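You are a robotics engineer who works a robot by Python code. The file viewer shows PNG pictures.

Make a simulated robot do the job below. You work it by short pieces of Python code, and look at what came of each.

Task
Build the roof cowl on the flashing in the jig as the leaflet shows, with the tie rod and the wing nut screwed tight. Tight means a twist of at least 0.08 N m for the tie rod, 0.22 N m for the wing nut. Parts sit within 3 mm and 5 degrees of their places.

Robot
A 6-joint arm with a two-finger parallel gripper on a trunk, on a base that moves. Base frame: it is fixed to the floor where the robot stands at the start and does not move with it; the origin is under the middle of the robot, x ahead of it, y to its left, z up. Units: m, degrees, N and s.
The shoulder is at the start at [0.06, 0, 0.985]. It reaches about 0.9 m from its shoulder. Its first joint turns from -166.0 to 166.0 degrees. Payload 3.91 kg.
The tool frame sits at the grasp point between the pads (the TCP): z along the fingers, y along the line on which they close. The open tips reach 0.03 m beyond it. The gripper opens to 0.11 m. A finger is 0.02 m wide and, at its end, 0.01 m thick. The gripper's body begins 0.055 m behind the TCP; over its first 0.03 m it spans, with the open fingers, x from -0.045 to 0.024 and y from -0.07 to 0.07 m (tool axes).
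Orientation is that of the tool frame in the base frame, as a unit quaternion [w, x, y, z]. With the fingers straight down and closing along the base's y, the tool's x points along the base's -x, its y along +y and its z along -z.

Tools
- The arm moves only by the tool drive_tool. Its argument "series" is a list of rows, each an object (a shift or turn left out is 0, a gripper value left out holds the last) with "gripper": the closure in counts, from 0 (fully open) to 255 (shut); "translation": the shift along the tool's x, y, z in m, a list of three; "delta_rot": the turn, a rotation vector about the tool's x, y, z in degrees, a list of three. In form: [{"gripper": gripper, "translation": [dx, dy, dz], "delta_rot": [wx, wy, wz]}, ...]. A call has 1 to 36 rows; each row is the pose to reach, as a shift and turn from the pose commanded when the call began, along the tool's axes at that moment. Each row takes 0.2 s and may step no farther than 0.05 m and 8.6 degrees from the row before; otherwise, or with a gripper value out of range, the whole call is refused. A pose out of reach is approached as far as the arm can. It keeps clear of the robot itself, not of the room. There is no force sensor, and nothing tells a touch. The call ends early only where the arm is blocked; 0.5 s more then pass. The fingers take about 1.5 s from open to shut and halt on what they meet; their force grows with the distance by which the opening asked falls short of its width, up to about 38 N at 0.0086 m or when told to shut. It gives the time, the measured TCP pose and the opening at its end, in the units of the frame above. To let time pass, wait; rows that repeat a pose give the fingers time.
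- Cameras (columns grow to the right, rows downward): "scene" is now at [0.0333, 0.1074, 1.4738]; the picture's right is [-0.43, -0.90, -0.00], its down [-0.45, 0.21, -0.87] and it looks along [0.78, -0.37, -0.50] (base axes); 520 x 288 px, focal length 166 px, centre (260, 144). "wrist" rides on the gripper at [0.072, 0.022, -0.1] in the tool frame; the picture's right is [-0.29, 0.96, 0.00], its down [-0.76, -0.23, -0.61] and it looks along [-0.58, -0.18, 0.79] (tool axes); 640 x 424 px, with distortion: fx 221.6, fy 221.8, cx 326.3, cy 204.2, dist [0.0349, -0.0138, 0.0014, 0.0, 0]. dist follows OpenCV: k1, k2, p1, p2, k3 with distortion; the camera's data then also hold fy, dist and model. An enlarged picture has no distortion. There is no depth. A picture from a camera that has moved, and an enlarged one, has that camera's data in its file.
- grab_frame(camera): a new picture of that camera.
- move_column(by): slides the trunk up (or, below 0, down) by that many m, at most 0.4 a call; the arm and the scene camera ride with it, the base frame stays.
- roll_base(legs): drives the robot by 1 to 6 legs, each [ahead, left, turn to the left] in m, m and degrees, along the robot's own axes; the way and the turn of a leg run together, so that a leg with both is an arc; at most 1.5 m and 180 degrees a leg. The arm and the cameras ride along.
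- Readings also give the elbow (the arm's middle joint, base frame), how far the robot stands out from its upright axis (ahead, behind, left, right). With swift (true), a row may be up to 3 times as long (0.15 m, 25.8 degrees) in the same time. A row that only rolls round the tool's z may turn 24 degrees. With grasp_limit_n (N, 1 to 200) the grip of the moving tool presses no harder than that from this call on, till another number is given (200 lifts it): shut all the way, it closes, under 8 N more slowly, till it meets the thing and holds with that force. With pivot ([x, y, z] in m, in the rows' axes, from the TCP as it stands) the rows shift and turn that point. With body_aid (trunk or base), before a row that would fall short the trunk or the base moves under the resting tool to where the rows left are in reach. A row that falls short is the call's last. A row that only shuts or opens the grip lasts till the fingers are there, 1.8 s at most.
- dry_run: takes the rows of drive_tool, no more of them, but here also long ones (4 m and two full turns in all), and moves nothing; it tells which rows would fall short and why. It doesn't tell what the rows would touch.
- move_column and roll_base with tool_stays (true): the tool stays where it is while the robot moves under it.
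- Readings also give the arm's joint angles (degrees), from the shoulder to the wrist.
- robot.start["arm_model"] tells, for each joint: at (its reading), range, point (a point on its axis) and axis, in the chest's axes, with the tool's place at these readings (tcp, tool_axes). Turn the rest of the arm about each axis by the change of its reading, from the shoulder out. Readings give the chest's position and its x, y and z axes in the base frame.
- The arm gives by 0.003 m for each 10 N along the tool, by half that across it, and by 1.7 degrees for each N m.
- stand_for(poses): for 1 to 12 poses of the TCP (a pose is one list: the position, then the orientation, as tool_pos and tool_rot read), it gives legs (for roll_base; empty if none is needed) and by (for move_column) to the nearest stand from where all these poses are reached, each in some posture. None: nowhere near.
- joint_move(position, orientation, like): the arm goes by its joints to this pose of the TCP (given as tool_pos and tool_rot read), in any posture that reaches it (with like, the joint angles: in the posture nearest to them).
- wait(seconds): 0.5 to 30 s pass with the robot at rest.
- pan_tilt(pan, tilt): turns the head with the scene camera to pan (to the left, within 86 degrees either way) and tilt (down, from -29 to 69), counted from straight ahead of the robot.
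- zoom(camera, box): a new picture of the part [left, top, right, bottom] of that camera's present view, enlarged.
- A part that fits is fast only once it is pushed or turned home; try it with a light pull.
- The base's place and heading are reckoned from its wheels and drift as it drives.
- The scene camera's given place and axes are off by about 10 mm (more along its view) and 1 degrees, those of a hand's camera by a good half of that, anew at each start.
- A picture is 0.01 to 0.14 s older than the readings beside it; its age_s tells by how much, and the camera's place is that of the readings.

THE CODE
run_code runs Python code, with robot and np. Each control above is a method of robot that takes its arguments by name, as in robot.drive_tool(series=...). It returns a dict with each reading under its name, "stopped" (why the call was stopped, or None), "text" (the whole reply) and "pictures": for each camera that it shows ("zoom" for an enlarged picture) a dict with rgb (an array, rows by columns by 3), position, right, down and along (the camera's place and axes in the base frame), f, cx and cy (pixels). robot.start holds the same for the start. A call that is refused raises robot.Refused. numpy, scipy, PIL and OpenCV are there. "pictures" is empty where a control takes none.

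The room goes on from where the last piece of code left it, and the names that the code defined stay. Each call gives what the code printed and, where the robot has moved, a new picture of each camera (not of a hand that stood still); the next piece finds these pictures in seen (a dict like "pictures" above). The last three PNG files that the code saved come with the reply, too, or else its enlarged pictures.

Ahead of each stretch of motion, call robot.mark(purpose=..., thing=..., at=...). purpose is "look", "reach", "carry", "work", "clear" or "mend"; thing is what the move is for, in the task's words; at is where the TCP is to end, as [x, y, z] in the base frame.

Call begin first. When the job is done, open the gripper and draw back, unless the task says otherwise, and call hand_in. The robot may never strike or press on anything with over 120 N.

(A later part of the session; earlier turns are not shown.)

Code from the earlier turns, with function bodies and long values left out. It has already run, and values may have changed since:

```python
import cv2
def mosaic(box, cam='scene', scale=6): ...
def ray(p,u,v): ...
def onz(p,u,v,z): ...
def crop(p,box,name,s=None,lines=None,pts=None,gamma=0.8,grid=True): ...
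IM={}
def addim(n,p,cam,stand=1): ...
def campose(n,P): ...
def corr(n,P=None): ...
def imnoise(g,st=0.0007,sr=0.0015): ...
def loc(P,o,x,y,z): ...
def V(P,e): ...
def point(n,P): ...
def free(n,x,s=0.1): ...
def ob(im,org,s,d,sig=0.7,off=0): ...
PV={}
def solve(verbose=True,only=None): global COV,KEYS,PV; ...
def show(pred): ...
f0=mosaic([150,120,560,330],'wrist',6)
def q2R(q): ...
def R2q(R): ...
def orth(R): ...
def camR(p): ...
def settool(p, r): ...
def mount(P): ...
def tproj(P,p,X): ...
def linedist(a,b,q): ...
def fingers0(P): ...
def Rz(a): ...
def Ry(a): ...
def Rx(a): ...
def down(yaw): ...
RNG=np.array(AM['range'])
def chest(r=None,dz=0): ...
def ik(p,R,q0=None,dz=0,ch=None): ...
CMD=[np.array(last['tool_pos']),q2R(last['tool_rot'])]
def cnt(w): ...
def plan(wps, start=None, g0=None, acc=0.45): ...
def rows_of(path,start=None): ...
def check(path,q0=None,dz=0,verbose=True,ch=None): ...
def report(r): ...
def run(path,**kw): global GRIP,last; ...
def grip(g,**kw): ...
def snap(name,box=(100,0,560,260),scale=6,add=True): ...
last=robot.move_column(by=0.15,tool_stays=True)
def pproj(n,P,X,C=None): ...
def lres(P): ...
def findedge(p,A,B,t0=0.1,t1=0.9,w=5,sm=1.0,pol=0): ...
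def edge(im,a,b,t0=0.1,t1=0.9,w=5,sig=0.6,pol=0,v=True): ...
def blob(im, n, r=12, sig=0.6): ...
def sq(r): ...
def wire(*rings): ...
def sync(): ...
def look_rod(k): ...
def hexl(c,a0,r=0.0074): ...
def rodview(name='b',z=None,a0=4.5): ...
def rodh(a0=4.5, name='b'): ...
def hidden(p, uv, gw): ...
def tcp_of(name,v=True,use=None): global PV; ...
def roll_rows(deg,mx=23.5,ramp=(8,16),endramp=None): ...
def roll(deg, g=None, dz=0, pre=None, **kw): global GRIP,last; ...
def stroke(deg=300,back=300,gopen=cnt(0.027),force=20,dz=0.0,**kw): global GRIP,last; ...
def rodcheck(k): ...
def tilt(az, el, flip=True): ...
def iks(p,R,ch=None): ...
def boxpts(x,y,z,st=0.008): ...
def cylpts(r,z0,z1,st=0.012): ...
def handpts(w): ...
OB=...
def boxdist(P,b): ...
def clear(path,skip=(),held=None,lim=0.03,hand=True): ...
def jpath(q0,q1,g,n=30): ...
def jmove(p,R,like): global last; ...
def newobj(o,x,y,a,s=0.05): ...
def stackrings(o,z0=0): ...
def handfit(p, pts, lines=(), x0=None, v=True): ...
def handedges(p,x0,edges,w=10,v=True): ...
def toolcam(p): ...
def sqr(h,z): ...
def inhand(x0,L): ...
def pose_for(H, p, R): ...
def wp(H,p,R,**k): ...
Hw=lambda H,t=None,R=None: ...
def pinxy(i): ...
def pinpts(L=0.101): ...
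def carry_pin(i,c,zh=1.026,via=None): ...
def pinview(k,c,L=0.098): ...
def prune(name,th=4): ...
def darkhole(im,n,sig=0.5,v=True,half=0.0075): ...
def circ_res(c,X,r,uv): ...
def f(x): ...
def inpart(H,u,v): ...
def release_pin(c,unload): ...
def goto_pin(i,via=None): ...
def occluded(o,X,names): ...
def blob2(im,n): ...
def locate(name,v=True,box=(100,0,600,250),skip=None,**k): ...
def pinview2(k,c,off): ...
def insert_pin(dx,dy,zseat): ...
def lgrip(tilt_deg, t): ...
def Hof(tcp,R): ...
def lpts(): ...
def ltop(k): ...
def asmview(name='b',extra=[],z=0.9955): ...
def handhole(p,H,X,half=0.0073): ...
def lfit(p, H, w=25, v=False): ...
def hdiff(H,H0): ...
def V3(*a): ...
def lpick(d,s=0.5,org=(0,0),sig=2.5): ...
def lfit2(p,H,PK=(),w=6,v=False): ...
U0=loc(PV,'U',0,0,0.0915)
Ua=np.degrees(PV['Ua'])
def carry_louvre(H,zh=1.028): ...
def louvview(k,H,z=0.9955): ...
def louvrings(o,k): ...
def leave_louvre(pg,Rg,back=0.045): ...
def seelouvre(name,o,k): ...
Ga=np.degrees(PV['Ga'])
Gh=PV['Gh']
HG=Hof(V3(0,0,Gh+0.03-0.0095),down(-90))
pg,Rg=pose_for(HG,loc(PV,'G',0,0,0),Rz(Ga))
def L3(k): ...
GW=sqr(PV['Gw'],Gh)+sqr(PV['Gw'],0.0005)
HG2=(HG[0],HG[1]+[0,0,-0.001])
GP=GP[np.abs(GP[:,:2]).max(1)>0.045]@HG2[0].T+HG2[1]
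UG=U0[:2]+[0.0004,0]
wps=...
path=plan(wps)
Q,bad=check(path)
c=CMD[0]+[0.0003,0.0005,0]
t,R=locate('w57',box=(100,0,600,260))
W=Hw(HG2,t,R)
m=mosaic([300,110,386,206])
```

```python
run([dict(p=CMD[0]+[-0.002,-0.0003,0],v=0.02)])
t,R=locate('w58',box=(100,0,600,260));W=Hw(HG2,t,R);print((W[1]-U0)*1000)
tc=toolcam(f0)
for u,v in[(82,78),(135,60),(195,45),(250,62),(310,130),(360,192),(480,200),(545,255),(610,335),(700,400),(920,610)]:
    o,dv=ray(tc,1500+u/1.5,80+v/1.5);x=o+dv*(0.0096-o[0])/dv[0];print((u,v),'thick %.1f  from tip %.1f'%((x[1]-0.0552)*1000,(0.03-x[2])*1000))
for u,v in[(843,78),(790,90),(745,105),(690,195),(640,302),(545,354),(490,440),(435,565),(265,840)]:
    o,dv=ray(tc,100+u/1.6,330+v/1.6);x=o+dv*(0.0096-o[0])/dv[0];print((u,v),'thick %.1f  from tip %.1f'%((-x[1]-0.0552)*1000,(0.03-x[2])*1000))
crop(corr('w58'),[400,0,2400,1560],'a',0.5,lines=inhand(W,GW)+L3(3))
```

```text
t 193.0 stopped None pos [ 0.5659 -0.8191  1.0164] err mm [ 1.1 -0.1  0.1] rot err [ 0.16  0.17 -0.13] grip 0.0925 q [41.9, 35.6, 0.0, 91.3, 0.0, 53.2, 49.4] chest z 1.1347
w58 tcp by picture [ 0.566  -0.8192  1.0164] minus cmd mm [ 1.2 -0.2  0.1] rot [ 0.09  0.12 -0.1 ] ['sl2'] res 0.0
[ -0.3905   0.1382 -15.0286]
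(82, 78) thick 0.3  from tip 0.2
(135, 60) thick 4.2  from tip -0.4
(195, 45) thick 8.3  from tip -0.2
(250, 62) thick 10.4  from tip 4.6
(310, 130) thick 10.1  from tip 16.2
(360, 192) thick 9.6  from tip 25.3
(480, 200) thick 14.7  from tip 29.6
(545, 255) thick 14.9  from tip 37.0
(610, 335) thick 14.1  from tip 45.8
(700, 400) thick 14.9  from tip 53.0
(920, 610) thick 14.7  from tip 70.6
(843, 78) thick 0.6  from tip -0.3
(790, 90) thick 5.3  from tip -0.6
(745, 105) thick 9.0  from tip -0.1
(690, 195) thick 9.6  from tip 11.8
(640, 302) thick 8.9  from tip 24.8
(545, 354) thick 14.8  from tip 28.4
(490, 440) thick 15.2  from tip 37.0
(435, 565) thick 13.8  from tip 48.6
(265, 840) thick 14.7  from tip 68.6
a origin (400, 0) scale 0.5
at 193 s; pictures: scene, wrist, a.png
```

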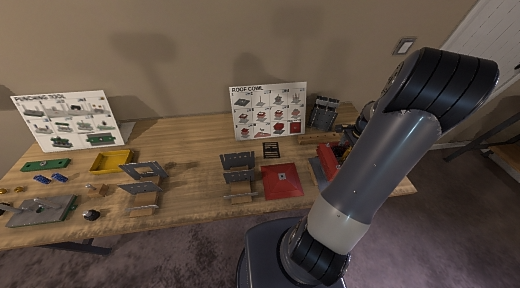

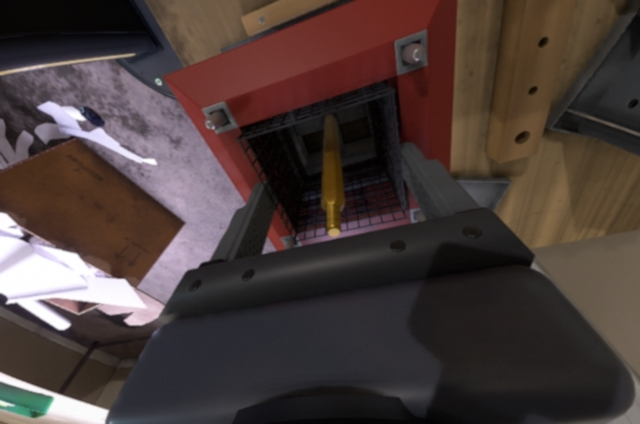

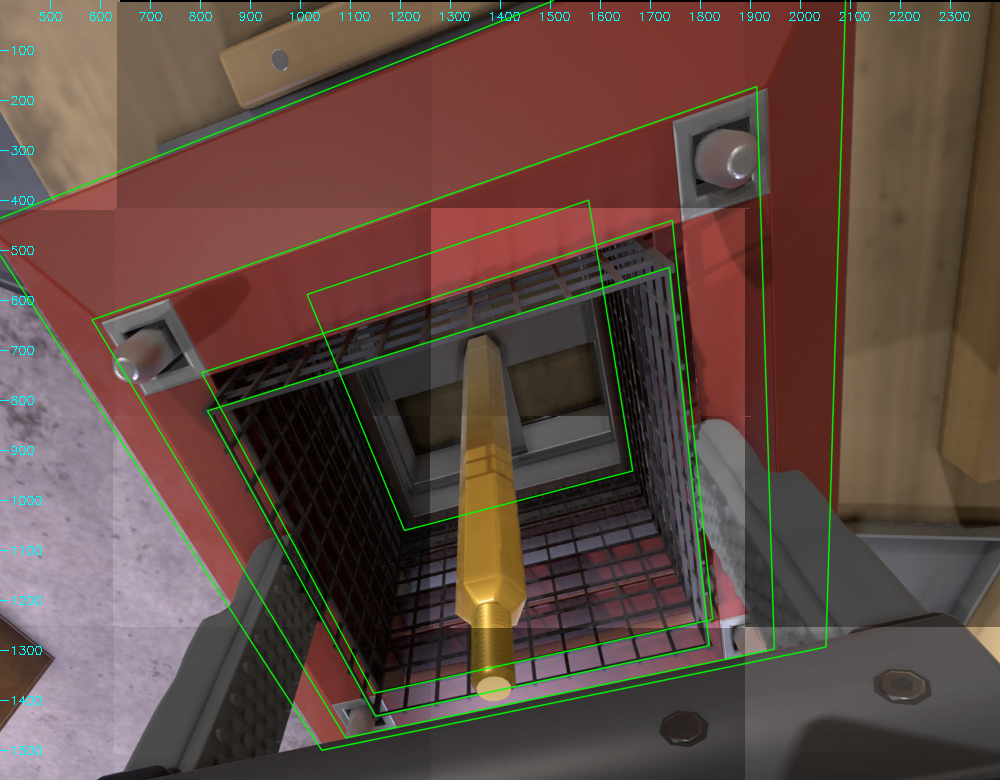

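```python
Ca=np.degrees(PV['Ca']);RC=down(Ca);ZT=PV['zt']
push0=loc(PV,'C',0.0828+0.0096+0.006,0,0.0105+0.03)
s=CMD[0].copy();GPU=cnt(0.085)
OB['louvs']=(U0[0],U0[1],Ua,0.088,0.088,U0[2]+0.005,U0[2]+0.072)
wps=[dict(p=s+[0,0,0.075],v=0.15,b=0.025),dict(p=[0.60,-0.68,1.09],R=down(-45),b=0.06),dict(p=push0+[-0.003,0,0.14],R=RC,g=GPU,b=0.06),dict(p=push0+[0,0,0.06],v=0.15)]
path=plan(wps,g0=0);clear(path+[(push0,RC,GPU)],lim=0.04);Q,bad=check(path);assert not bad
robot.mark(purpose='clear',thing='mesh',at=[float(x) for x in s+[0,0,0.075]])
grip(0)
robot.mark(purpose='reach',thing='cap',at=[float(x) for x in push0])
run(plan(wps))
snap('w59',(0,0,640,260)); imnoise('w59',0.001,0.001)
crop(corr('w59'),[0,0,3840,1560],'a',0.4,lines=wire('crim','cbr','cboss'))
m18=asmview(extra=L3(3)+inhand((Rz(Ua),U0+[0,0,-0.015]),GW[:4]))
```

```text
clearance {'table': (0.0111, 18), 'cap': (-0.003, 18), 'grate': (0.0163, 18), 'rod': (0.0387, 0), 'louvs': (0.0122, 0)}
rows 18 bad [] end q [ 3. 46.  0. 97.  0. 37. -2.] max step [4. 4. 0. 2. 0. 5. 5.]
t 193.5 stopped None pos [ 0.5644 -0.8195  1.0168] err mm [-0.4 -0.5  0.5] rot err [ 0.16  0.17 -0.21] grip 0.1099 q [42.0, 35.6, 0.0, 91.4, 0.0, 53.1, 49.4] chest z 1.1347
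t 197.7 stopped None pos [ 0.6371 -0.5408  0.9195] err mm [0.3 0.1 0.1] rot err [-0.01  0.23 -0.24] grip 0.0854 q [3.0, 45.8, 0.0, 96.8, 0.0, 37.5, -2.4] chest z 1.1341
a origin (0, 0) scale 0.4
b origin (90, 40) scale 3.2
at 198 s; pictures: scene, wrist, a.png, b.png
```

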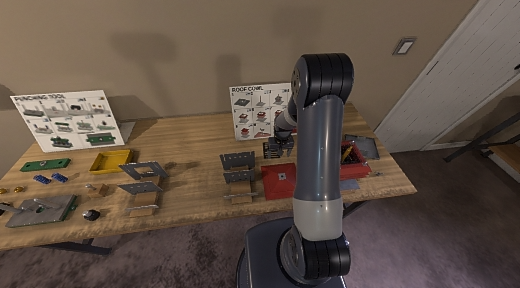

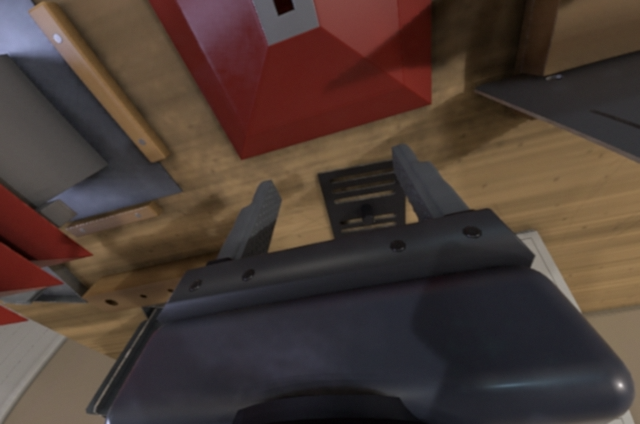

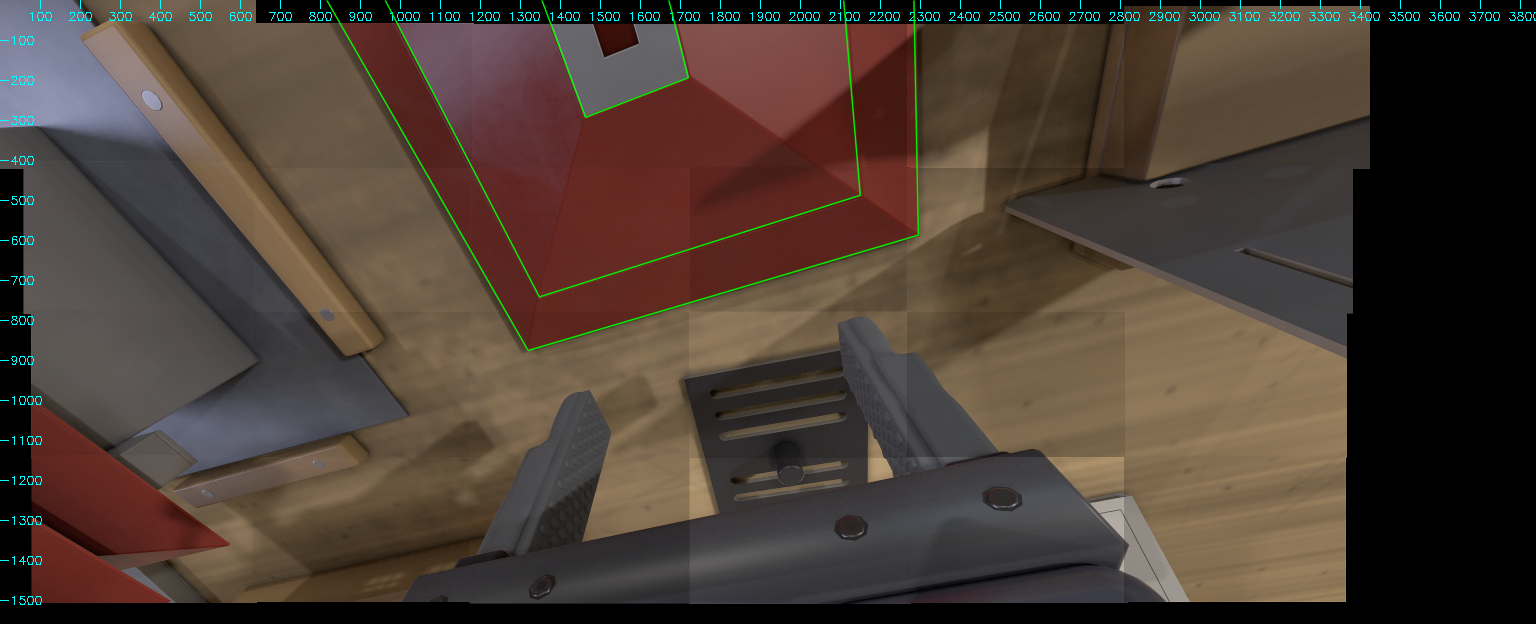

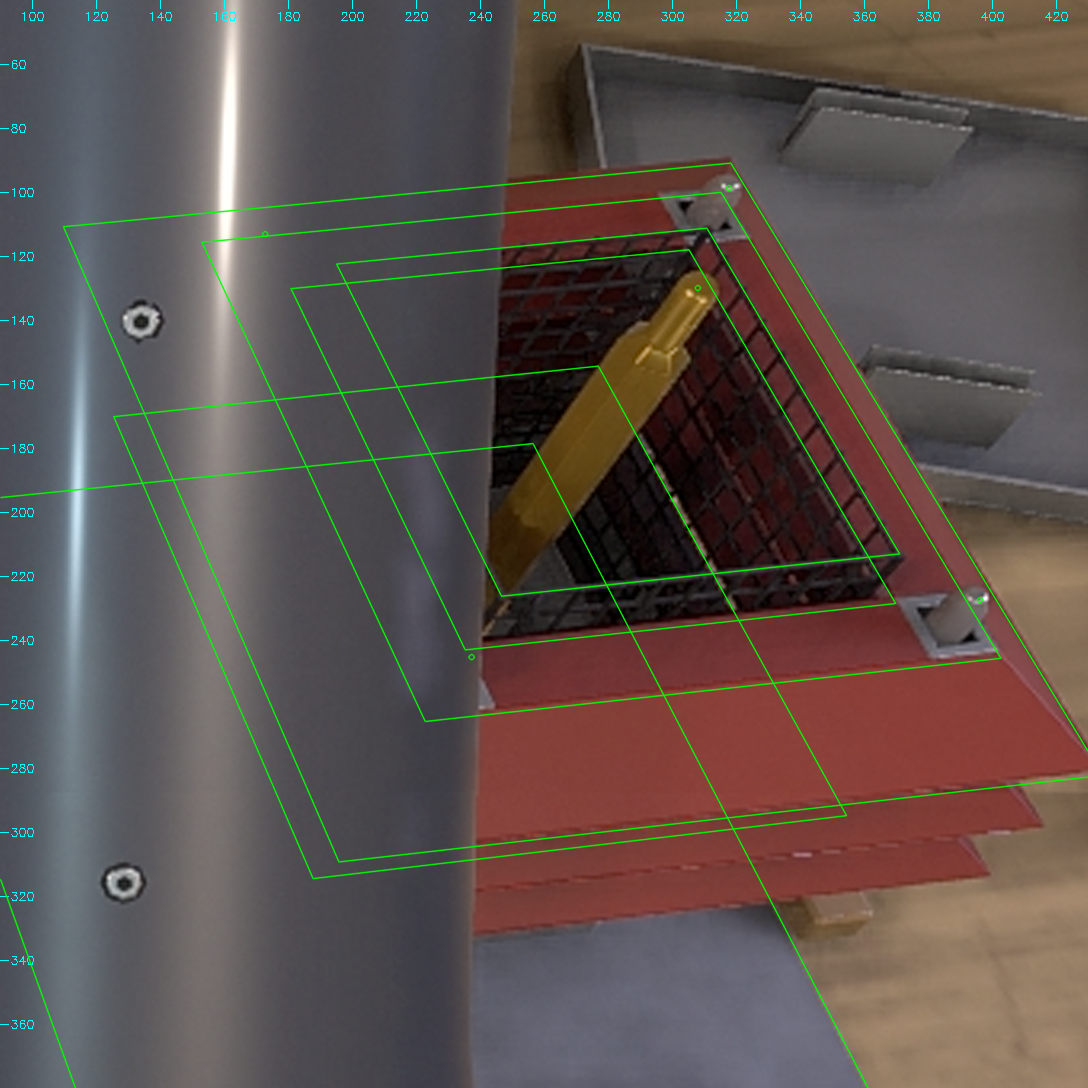

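```python
from PIL import Image
a=robot.grab_frame(camera='scene')['pictures']['scene']; b=robot.grab_frame(camera='wrist')['pictures']['wrist']
Image.fromarray(a['rgb']).resize((1560,864),Image.LANCZOS).save('a.png'); Image.fromarray(b['rgb']).resize((1280,848),Image.LANCZOS).save('b.png')
```

```text
at 198 s; pictures: a.png, b.png
```

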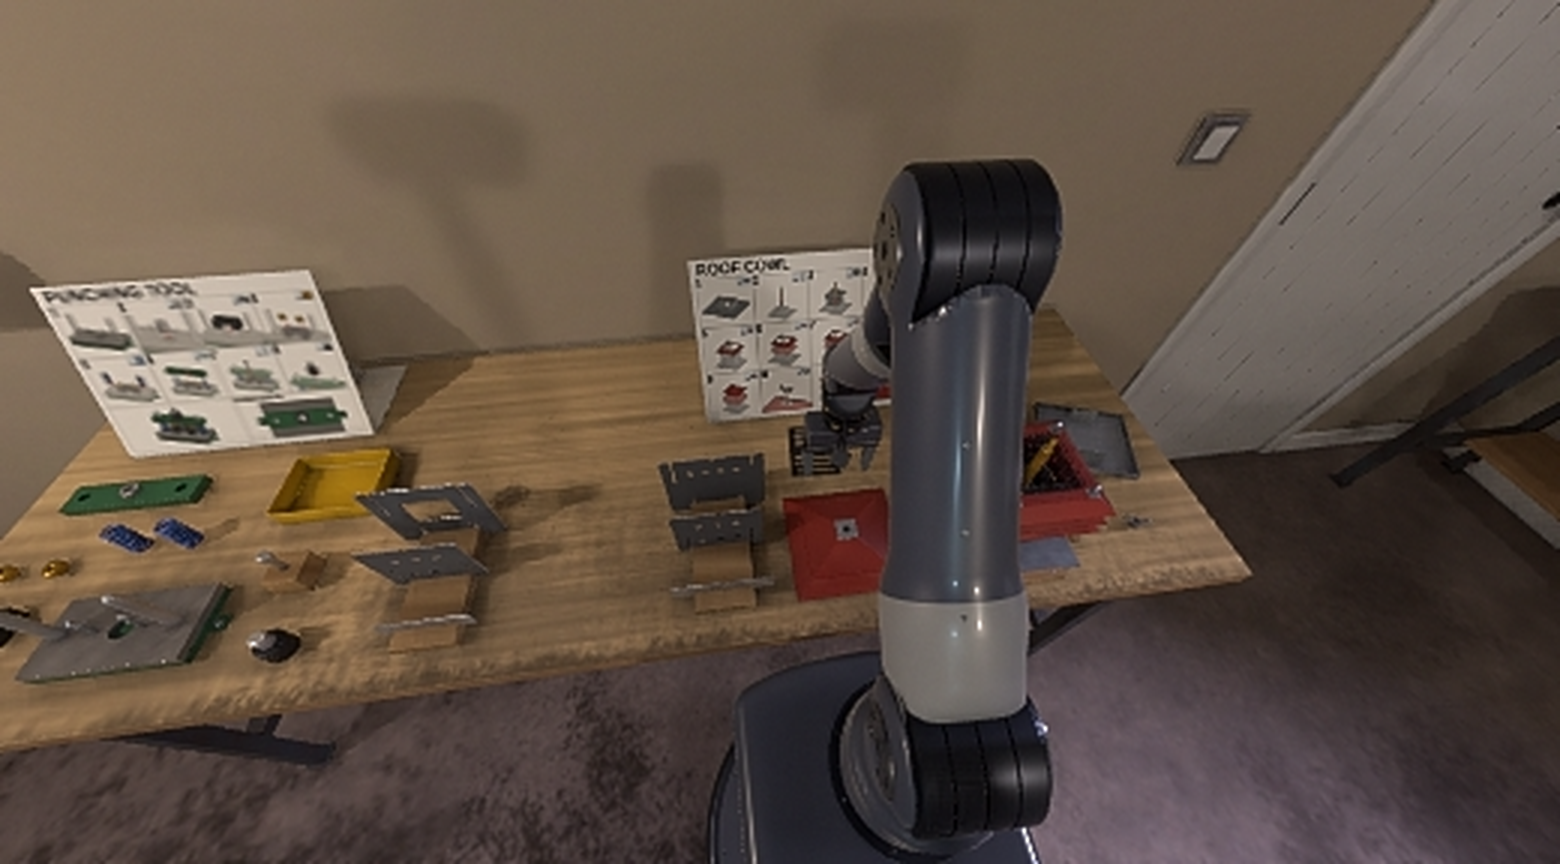

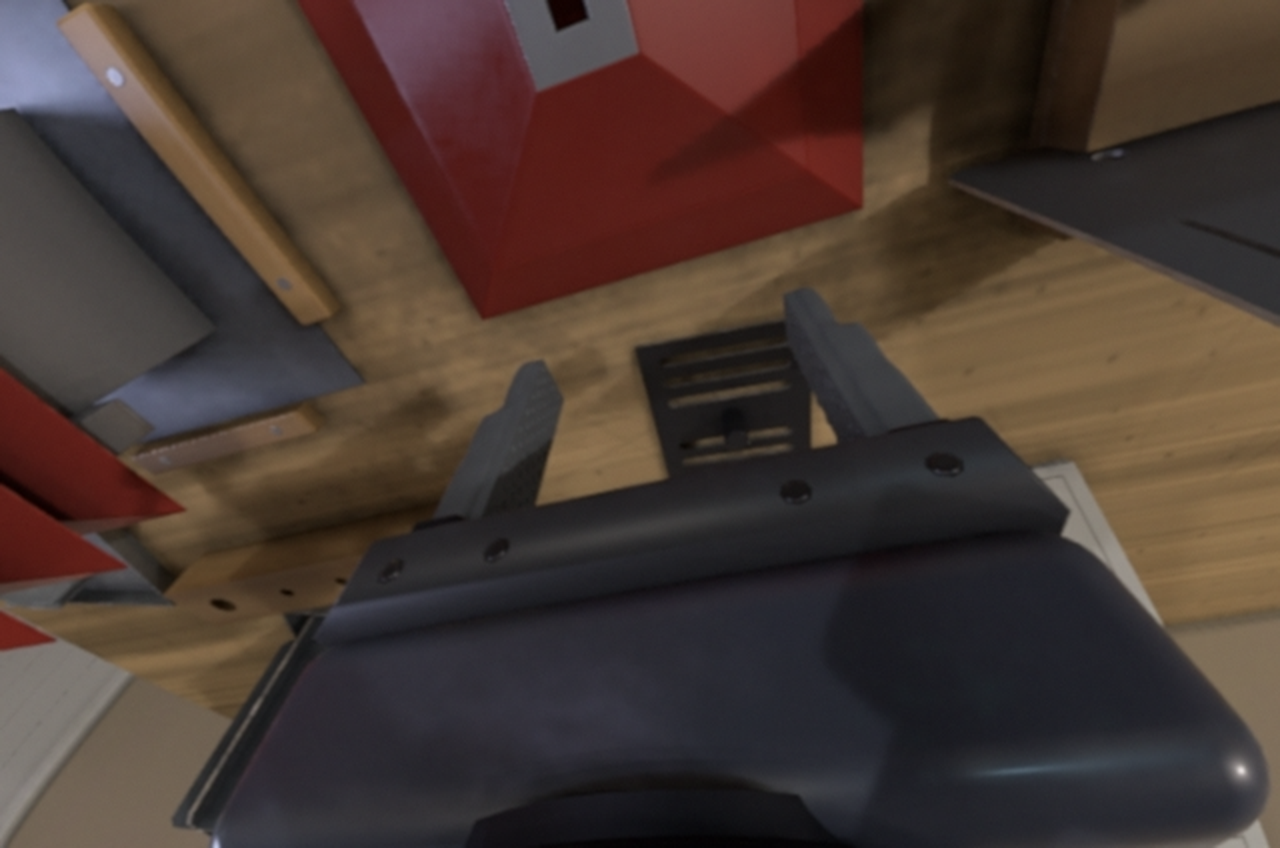

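```python
m=mosaic([180,140,430,235]); m['grp']='m4'; addim('sE',m,'s'); sE=m
pc=corr('sE')
ZT=PV['zt'];print(ZT)
Ca=np.degrees(PV['Ca']);print(Ca)
ed=[(np.array([0.40-0.07*(y+0.56),y,ZT]),np.array([0.40-0.07*(y-0.1+0.56),y-0.1,ZT])) for y in np.arange(-0.1,-1.0,-0.2)]
crop(pc,[0,0,1500,570],'a',lines=wire('crim','cbr','cboss')+ed)
crop(pc,[300,280,750,500],'b',lines=wire('crim'))
```

```text
0.8189475718137593
4.028443656520073
a origin (0, 0) scale 0.933
b origin (300, 280) scale 3.111
at 198 s; pictures: a.png, b.png
```

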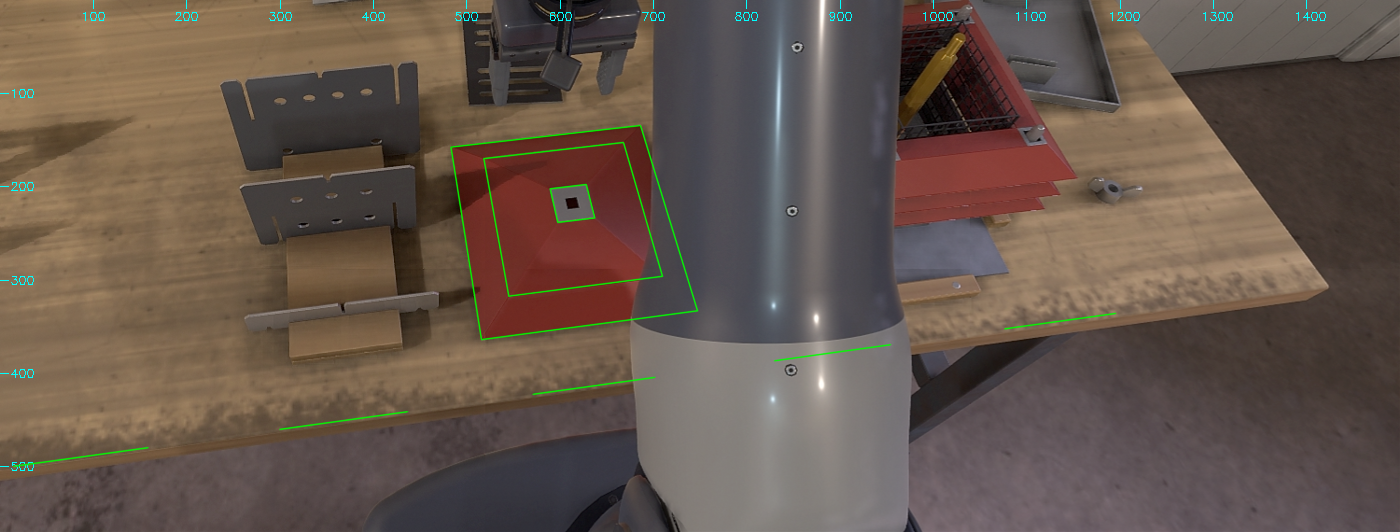

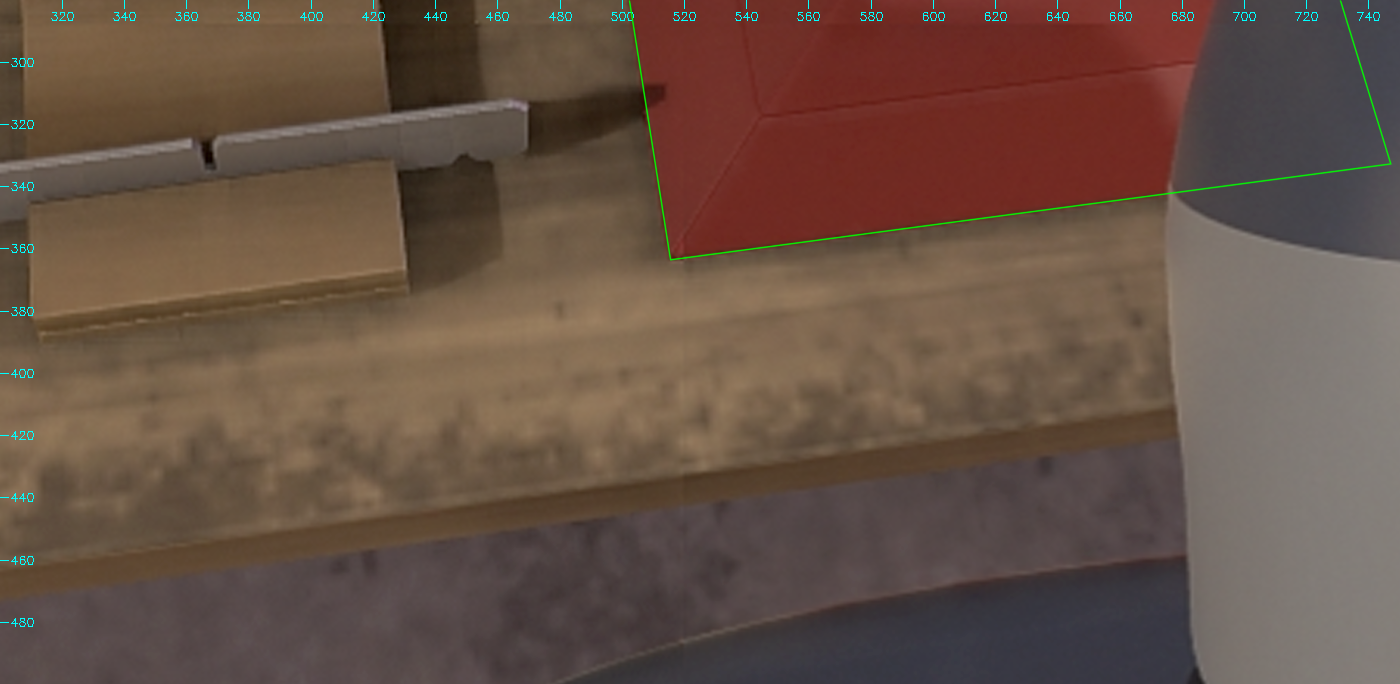

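```python
s=3.111
Rc_=Rz(Ca);c0=np.array([PV['Cx'],PV['Cy'],ZT])
for u,v in [(0,568),(300,526),(700,472),(1170,408)]:
    X=onz(pc,300+u/s,280+v/s,ZT);print(X.round(4),(Rc_.T@(X-c0)).round(4))
for u,v in [(0,598),(700,500),(1170,438)]:
    d=ray(pc,300+u/s,280+v/s)
    print(d)
crop(pc,[950,280,1450,400],'a')
```

```text
[ 0.3797 -0.3008  0.8189] [-0.1412  0.2576  0.    ]
[ 0.3847 -0.3706  0.8189] [-0.1412  0.1875  0.    ]
[ 0.391  -0.4656  0.8189] [-0.1416  0.0924  0.    ]
[ 0.3987 -0.58    0.8189] [-0.1419 -0.0223  0.    ]
(array([ 0.1748, -0.4119,  1.5855]), array([ 0.2481,  0.1386, -0.9588]))
(array([ 0.1748, -0.4119,  1.5855]), array([ 0.2635, -0.0667, -0.9624]))
(array([ 0.1748, -0.4119,  1.5855]), array([ 0.2666, -0.205 , -0.9418]))
a origin (950, 280) scale 2.8
at 198 s; pictures: a.png
```

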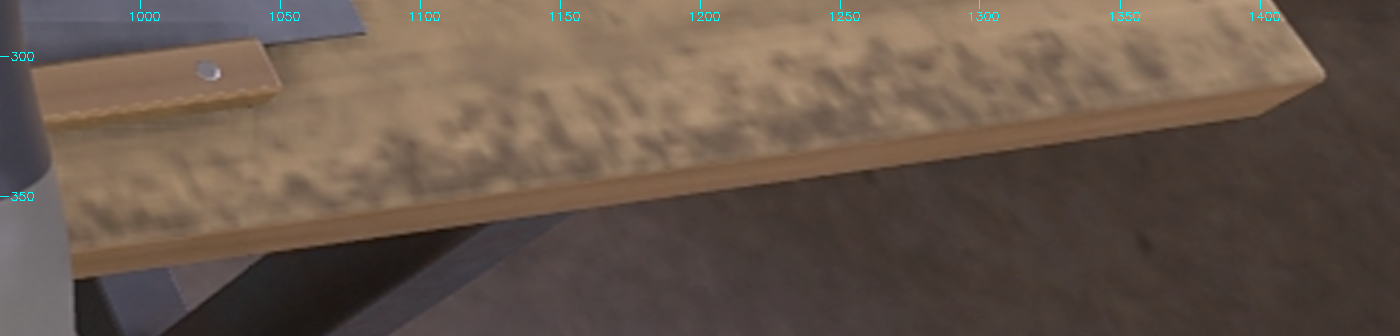

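```python
print([ (n,IM[n][1]) for n in IM])
def topdown(p,x0=-1.2,x1=0.8,y0=-1.8,y1=0.6,res=0.004,z=0):
    xs=np.arange(x1,x0,-res);ys=np.arange(y1,y0,-res)
    X,Y=np.meshgrid(xs,ys,indexing='ij');P=np.stack([X,Y,np.full_like(X,z)],-1)-p['position']
    d=P@p['along'];u=p['cx']+p['f']*(P@p['right'])/d;v=p['cy']+p['f']*(P@p['down'])/d
    u[d<0.05]=-10
    o=cv2.remap(p['rgb'],u.astype(np.float32),v.astype(np.float32),cv2.INTER_LINEAR)
    o=(255*(o/255.)**0.7).astype(np.uint8).copy()
    for x in np.arange(-1.0,0.9,0.5): r=int((x1-x)/res);cv2.line(o,(0,r),(o.shape[1],r),(0,160,160),1);cv2.putText(o,'x%.1f'%x,(2,r-2),0,0.4,(0,255,255),1)
    for y in np.arange(-1.5,0.6,0.5): c=int((y1-y)/res);cv2.line(o,(c,0),(c,o.shape[0]),(0,160,160),1);cv2.putText(o,'y%.1f'%y,(c+2,12),0,0.4,(0,255,255),1)
    return o
ims=[topdown(globals()[n]) for n in ['w5','w41','w52','w56']]
Image.fromarray(np.vstack([np.hstack(ims[:2]),np.hstack(ims[2:])])).save('a.png')
print(RNG)
```

```text
[('m0', 's'), ('w0', 'w'), ('w2', 'w'), ('m1', 's'), ('w3', 'w'), ('m2', 's'), ('w4', 'w'), ('m3', 's'), ('w5', 'w'), ('w6', 'w'), ('w7', 'w'), ('m4', 's'), ('w8', 'w'), ('m5', 's'), ('mt', 's'), ('w9', 'w'), ('w10', 'w'), ('w11', 'w'), ('w12', 'w'), ('w13', 'w'), ('w14', 'w'), ('w15', 'w'), ('w16', 'w'), ('m9', 's'), ('m10', 's'), ('w16b', 'w'), ('w17', 'w'), ('w19', 'w'), ('m11', 's'), ('w21', 'w'), ('w21b', 'w'), ('m12', 's'), ('w22', 'w'), ('w24', 'w'), ('m13', 's'), ('w25', 'w'), ('w26', 'w'), ('w27', 'w'), ('w28', 'w'), ('w30', 'w'), ('w31', 'w'), ('w33', 'w'), ('w34', 'w'), ('w36', 'w'), ('w37', 'w'), ('w38', 'w'), ('m14', 's'), ('w41', 'w'), ('w42', 'w'), ('w43', 'w'), ('w44', 'w'), ('w46', 'w'), ('w47', 'w'), ('w48', 'w'), ('w52', 'w'), ('w53', 'w'), ('m16', 's'), ('w54', 'w'), ('w56', 'w'), ('w57',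 'w'), ('w58', 'w'), ('w59', 'w'), ('sE', 's')]
[[-164.  164.]
 [ -84.  118.]
 [   0.    0.]
 [   2.  152.]
 [-164.  164.]
 [-115.  115.]
 [-172.  172.]]
at 198 s; pictures: a.png
```

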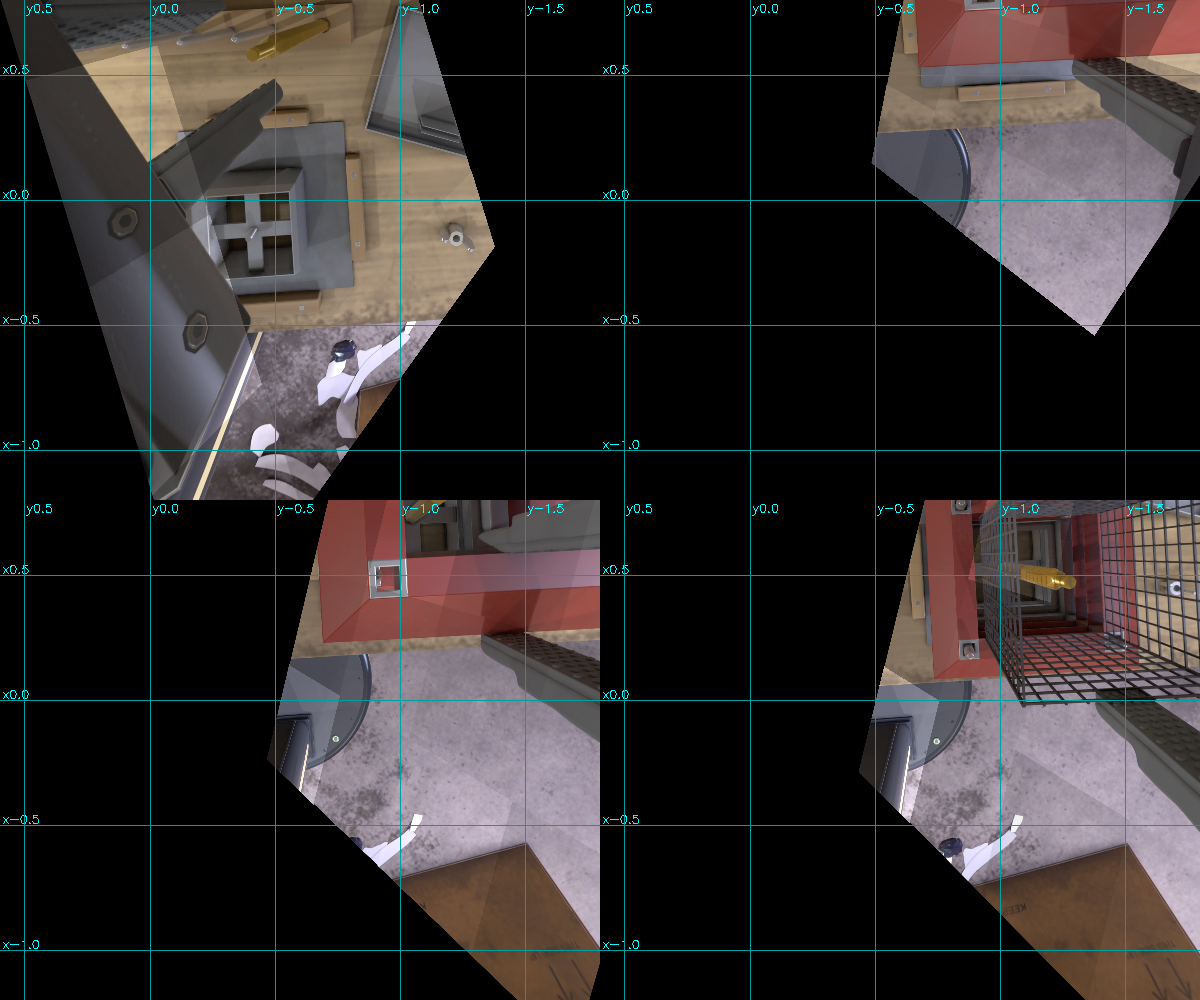

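```python
print(robot.start['arm_model'])
SL=34.4
def capgrip(ang=0,side=1,depth=0.019):
    # tool pose in cap frame (origin at feet centre)
    c,s=np.cos(np.radians(SL)),np.sin(np.radians(SL))
    z=np.array([c,0,s]);x=np.array([0,side,0.]);y=np.cross(z,x)
    R=np.stack([x,y,z],1);rim=np.array([-0.0918,0,0.0032])
    return rim+z*(depth-0.030),R
gp,gR=capgrip();print(gp,gR)
cpos=c0+Rc_@[-0.081,0,0]
Pp=cpos+Rc_@gp;Rp=Rc_@gR
seat=np.array([0.5661,-0.8195,0.9825]);Ru=Rz(3.4)
Pe=seat+Ru@gp;Re=Ru@gR
print(Pp,Pe)
poses=[(Pp-0.04*Rp[:,2],Rp),(Pp,Rp),(Pp+[0,0,0.24],Rp),(Pe+[0,0,0.07],Re),(Pe,Re),(Pe-0.04*Re[:,2],Re)]
print(robot.stand_for(poses=[[float(x) for x in p]+list(R2q(R)) for p,R in poses])['text'])
```

```text
{'at': [79.47, 24.01, 0.0, 53.2, 0.0, 102.79, -79.47], 'range': [[-164.0, 164.0], [-84.0, 118.0], [0.0, 0.0], [2.0, 152.0], [-164.0, 164.0], [-115.0, 115.0], [-172.0, 172.0]], 'point': [[0.0601, 0.0004, -0.1655], [0.0601, 0.0005, 0.0002], [0.0682, -0.0431, 0.0999], [0.0822, -0.118, 0.3449], [0.1026, -0.2276, 0.3395], [0.1433, -0.4466, 0.3902], [0.1433, -0.4467, 0.3202]], 'axis': [[-0.0001, -0.0005, -1.0], [0.9832, 0.1828, -0.0002], [0.0, 0.0, 0.0], [0.9832, 0.1828, -0.0002], [0.1783, -0.9586, 0.2219], [0.9832, 0.1828, -0.0002], [-0.0002, -0.0005, -1.0]], 'slides': [False, False, False, False, False, False, False], 'tcp': [0.1433, -0.4468, 0.1852], 'tool_axes': [[-1.0, 0.0, 0.0002], [0.0, 1.0, -0.0005], [-0.0002, -0.0005, -1.0]]}
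[-0.1009  0.     -0.003 ] [[ 0.     -0.565   0.8251]
 [ 1.      0.      0.    ]
 [ 0.      0.8251  0.565 ]]
[ 0.3572 -0.5606  0.8159] [ 0.4654 -0.8255  0.9795]
legs: [[-0.225, -0.15, 0.0]]
by: -0.5
at 198 s; pictures: scene, wrist
```

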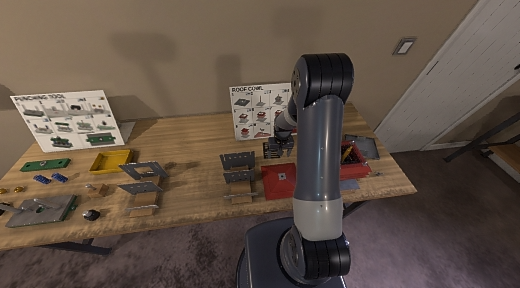

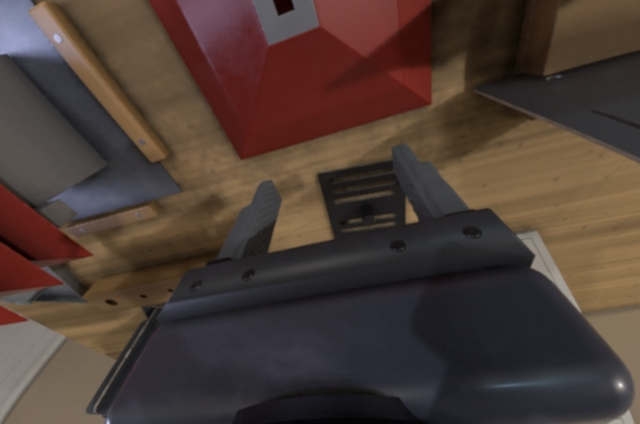

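```python
def chat(bx,by,h,cz): return (np.array([bx,by,cz])+Rz(h)@[0.0045,-0.001,0],Rz(h))
def marg(q): return min(min(q[i]-RNG[i,0],RNG[i,1]-q[i]) for i in (0,1,3,4,5))
nutp=point('nut',PV);print(nutp)
res=[]
for bx in(-0.10,-0.05):
  for by in(-0.6,-0.7,-0.8,-0.9):
    for cz in(0.6,0.68,0.76):
        ch=chat(bx,by,4.6,cz);q=np.array([0,30,0,120,0,-90,-90.]);Q=[];okk=True
        for p,R in poses:
            q,ok=ik(p,R,q,ch=ch);Q.append(q);okk&=ok
        ch2=chat(bx,by,4.6,1.10)
        qa,oa=ik(nutp,down(4),[0,50,0,60,0,60,0],ch=ch2);qb,ob_=ik(np.array([0.566,-0.82,1.09]),down(4),[0,50,0,60,0,60,0],ch=ch2)
        print(bx,by,cz,okk,[int(marg(q)) for q in Q],'pinch',Q[1].round(0),'place',Q[4].round(0),'| nut',oa,int(marg(qa)),ob_,int(marg(qb)))
```

```text
[ 0.54   -1.0482  0.8306]
-0.1 -0.6 0.6 True [15, 22, 52, 65, 56, 50] pinch [ -1.   7.   0. 129.   2. -81.  89.] place [ 40.  18.   0.  82. -38. -58. 137.] | nut False -11 True 20
-0.1 -0.6 0.68 True [2, 12, 40, 55, 45, 40] pinch [  -1.   25.    0.  133.    2. -102.   89.] place [ 40.  23.   0.  91. -34. -69. 128.] | nut False -11 True 20
-0.1 -0.6 0.76 False [-17, -6, 30, 44, 34, 28] pinch [  -1.   45.    0.  132.    2. -121.   90.] place [ 40.  31.   0.  96. -32. -80. 121.] | nut False -11 True 20
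-0.1 -0.7 0.6 True [21, 27, 56, 70, 60, 53] pinch [-24.  12.   0. 124.  20. -83.  73.] place [ 28.  11.   0.  91. -27. -53. 123.] | nut True 18 True 26
-0.1 -0.7 0.68 True [5, 13, 44, 59, 49, 44] pinch [ -24.   27.    0.  128.   21. -101.   80.] place [ 27.  16.   0. 100. -24. -65. 116.] | nut True 18 True 26
-0.1 -0.7 0.76 False [-10, -2, 34, 47, 36, 30] pinch [ -24.   45.    0.  127.   23. -117.   86.] place [ 27.  25.   0. 106. -22. -79. 110.] | nut True 18 True 26
-0.1 -0.8 0.6 True [22, 28, 64, 66, 56, 48] pinch [-40.  19.   0. 114.  33. -86.  62.] place [ 12.   7.   0.  96. -11. -48. 104.] | nut True 40 True 28
-0.1 -0.8 0.68 True [8, 15, 52, 55, 47, 39] pinch [-40.  32.   0. 117.  33. -99.  70.] place [ 12.  12.   0. 105. -10. -62. 100.] | nut True 40 True 28
-0.1 -0.8 0.76 False [-2, 4, 41, 46, 38, 31] pinch [ -40.   47.    0.  116.   35. -111.   78.] place [ 12.  21.   0. 111.  -9. -77.  98.] | nut True 40 True 28
-0.1 -0.9 0.6 True [21, 27, 57, 66, 56, 48] pinch [-51.  29.   0. 100.  40. -87.  52.] place [ -6.   7.   0.  95.   8. -47.  81.] | nut True 47 True 28
-0.1 -0.9 0.68 True [12, 18, 47, 55, 47, 40] pinch [-51.  39.   0. 102.  40. -97.  61.] place [ -6.  13.   0. 104.   6. -62.  83.] | nut True 47 True 28
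-0.1 -0.9 0.76 True [4, 9, 38, 47, 38, 32] pinch [ -51.   51.    0.  101.   42. -105.   68.] place [ -6.  22.   0. 110.   6. -76.  85.] | nut True 47 True 28
-0.05 -0.6 0.6 True [8, 14, 47, 61, 52, 47] pinch [ -3.  -1.   0. 137.   3. -81.  88.] place [ 45.  12.   0.  90. -40. -62. 140.] | nut True 2 True 29
-0.05 -0.6 0.68 False [-4, 7, 34, 51, 41, 36] pinch [  -3.   21.    0.  141.    3. -107.   89.] place [ 45.  18.   0.  98. -37. -73. 131.] | nut True 2 True 29
-0.05 -0.6 0.76 False [-30, -16, 23, 40, 30, 24] pinch [  -3.   47.    0.  140.    4. -131.   91.] place [ 45.  26.   0. 104. -35. -84. 122.] | nut True 2 True 29
-0.05 -0.7 0.6 True [14, 20, 51, 63, 53, 46] pinch [-31.   5.   0. 131.  25. -86.  69.] place [ 31.   4.   0.  99. -30. -55. 127.] | nut True 38 True 33
-0.05 -0.7 0.68 False [0, 8, 38, 51, 44, 37] pinch [ -31.   24.    0.  135.   26. -106.   79.] place [ 31.   9.   0. 108. -26. -68. 119.] | nut True 38 True 33
-0.05 -0.7 0.76 False [-17, -8, 28, 43, 33, 26] pinch [ -31.   46.    0.  134.   31. -124.   90.] place [ 31.  19.   0. 114. -24. -82. 112.] | nut True 38 True 33
-0.05 -0.8 0.6 True [17, 24, 59, 58, 48, 41] pinch [-47.  15.   0. 120.  38. -91.  58.] place [ 13.  -1.   0. 103. -13. -48. 105.] | nut True 48 True 35
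-0.05 -0.8 0.68 True [4, 10, 47, 47, 39, 32] pinch [ -47.   30.    0.  123.   39. -104.   69.] place [ 13.   5.   0. 113. -11. -63. 101.] | nut True 48 True 35
-0.05 -0.8 0.76 False [-6, 0, 37, 38, 32, 25] pinch [ -47.   46.    0.  122.   43. -116.   80.] place [ 13.  15.   0. 119. -10. -79.  98.] | nut True 48 True 35
-0.05 -0.9 0.6 True [17, 23, 51, 59, 49, 41] pinch [-57.  26.   0. 105.  44. -92.  50.] place [ -7.  -1.   0. 103.  10. -47.  79.] | nut True 53 True 35
-0.05 -0.9 0.68 True [8, 13, 42, 47, 39, 32] pinch [ -57.   37.    0.  107.   45. -101.   60.] place [ -7.   5.   0. 112.   8. -62.  81.] | nut True 53 True 35
-0.05 -0.9 0.76 True [0, 5, 33, 38, 33, 26] pinch [ -57.   50.    0.  106.   48. -110.   69.] place [ -7.  15.   0. 119.   7. -79.  84.] | nut True 53 True 35
at 198 s; pictures: none, as the robot has not moved
```

```python
def sqpts(h,z): return [np.array([sx*h,sy*h,z]) for sx,sy in((1,1),(1,-1),(-1,-1),(-1,1))]
def sqe(h,z): P=sqpts(h,z);return [(P[i],P[(i+1)%4]) for i in range(4)]
def hips(h1,z1,h2,z2): return list(zip(sqpts(h1,z1),sqpts(h2,z2)))
CAPW=sqe(0.0918,0.0038)+sqe(0.0654,0.0219)+sqe(0.016,0.044)+hips(0.0918,0.0038,0.0654,0.0219)+hips(0.016,0.044,0.0654,0.0219)
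LW=sqe(0.066,0)+sqe(0.0877,-0.018)+hips(0.066,0,0.0877,-0.018)+sqe(0.0877,-0.042)+sqe(0.0877,-0.066)+[(p,p+[0,0,0.013]) for p in sqpts(0.058,0)]+[(np.zeros(3),np.array([0,0,0.0585]))]
o_,R_=mount(PV)
def wproj(X):
    d=(X-o_)@R_;r=d[...,:2]/d[...,2:];return np.array([326.3,204.2])+221.7*r,d[...,2]
outs=[]
for side in(1,-1):
    row=[]
    for up in(0.06,0.02):
        gp,gR=capgrip(side=side);im=cv2.resize(b['rgb'],None,fx=1.1,fy=1.1).copy()
        for W,off,col in((CAPW,0,(255,80,80)),(LW,-up,(0,255,0))):
            for A,B in W:
                T=np.linspace(0,1,40)[:,None];X=((A+(B-A)*T)+[0,0,off]-gp)@gR;uv,d=wproj(X)
                for k in range(39):
                    if d[k]>0.01 and d[k+1]>0.01: cv2.line(im,tuple((uv[k]*1.1).astype(int)),tuple((uv[k+1]*1.1).astype(int)),col,1)
        row.append(im)
    outs.append(np.hstack(row))
Image.fromarray(np.vstack(outs)).save('a.png')
```

```text
at 198 s; pictures: a.png
```

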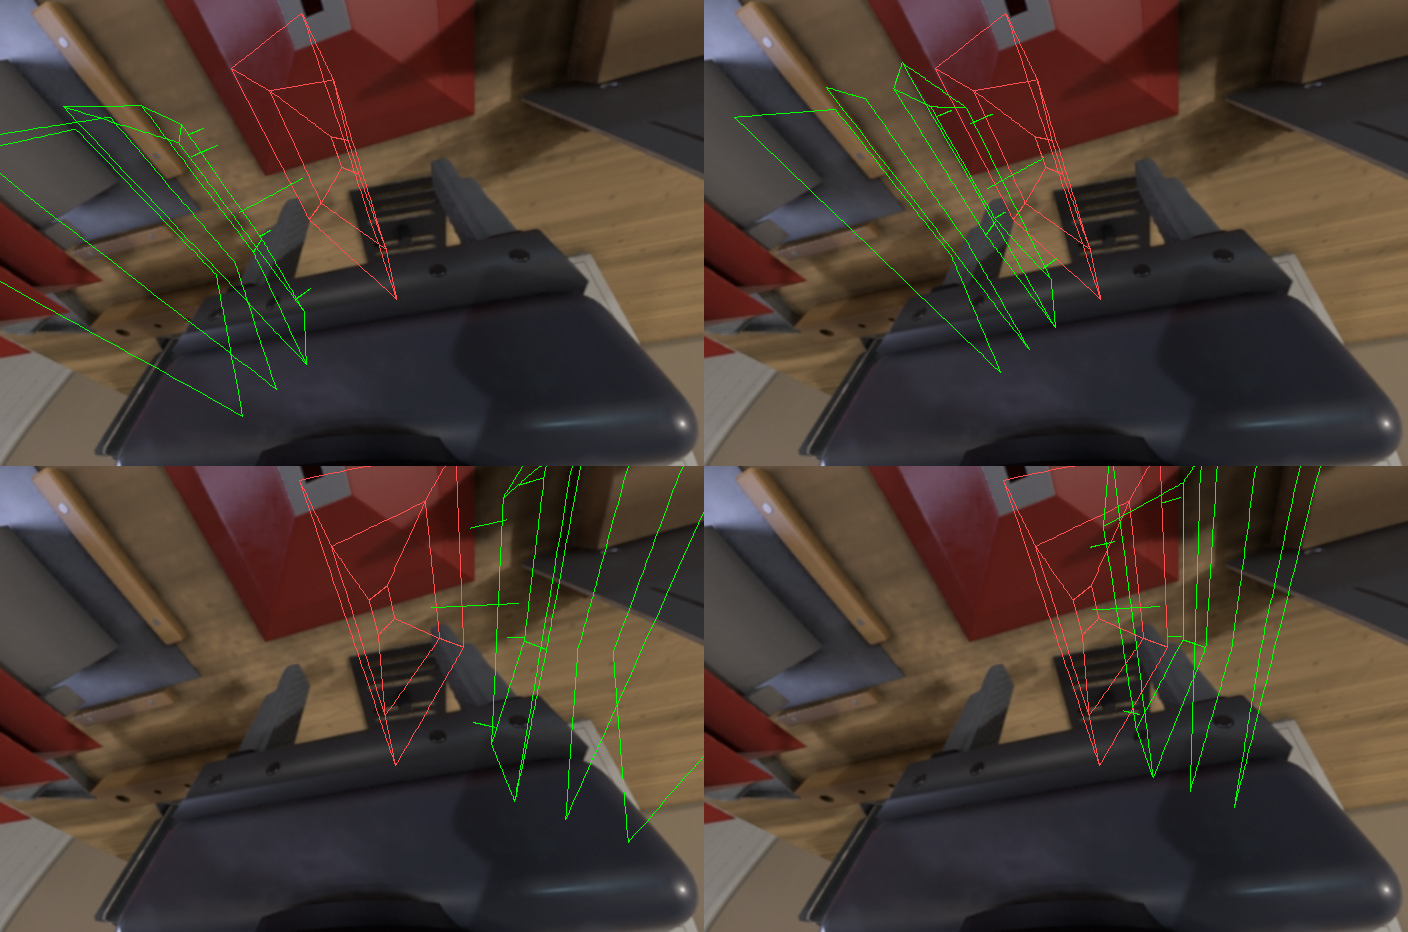

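```python
push1=push0+Rc_@[-0.0885,0,0]
path=plan([dict(p=push0,v=0.12,b=0.006),dict(p=push1,v=0.06)])
check(path);clear(path,skip=('cap','cap2'))
robot.mark(purpose='work',thing='cap',at=[float(x) for x in push1])
run(path)
```

```text
rows 11 bad [] end q [  4.  49.   0. 113.   0.  17.  -3.] max step [0. 3. 0. 2. 0. 3. 0.]
clearance {'table': (0.0111, 10), 'grate': (0.0163, 2)}
t 200.3 stopped None pos [ 0.5498 -0.547   0.8626] err mm [1.3 0.1 3.2] rot err [ 0.   -0.11 -0.13] grip 0.0854 q [3.6, 48.9, 0.0, 112.8, 0.2, 18.2, -3.1] chest z 1.1342
at 200 s; pictures: scene, wrist
```

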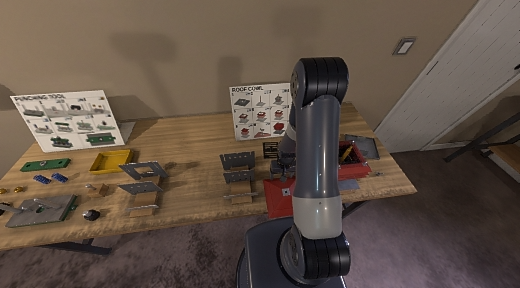

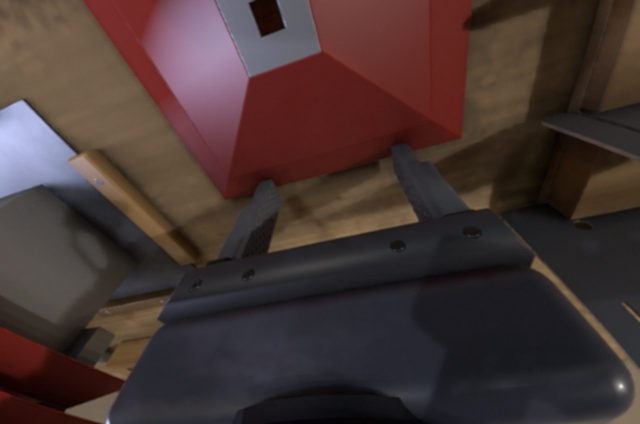

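```python
m=mosaic([245,150,330,235]); m['grp']='m4'; addim('s20',m,'s'); s20=m
snap('w60',(100,0,560,260))
def capwire(c,a,Rr=None):
    Rr=Rz(a) if Rr is None else Rr
    return [(c+Rr@A,c+Rr@B) for A,B in CAPW]
pc=corr('s20');pw=corr('w60')
edgeL=[(c0+Rc_@[-0.1417,0.2,0],c0+Rc_@[-0.1417,0.095,0])]
crop(pc,[0,0,510,510],'a',lines=capwire(cpos,Ca)+edgeL,s=2)
crop(pw,[0,0,2760,1560],'b',lines=capwire(cpos,Ca))
```

```text
a origin (0, 0) scale 2
b origin (0, 0) scale 0.507
at 200 s; pictures: a.png, b.png
```

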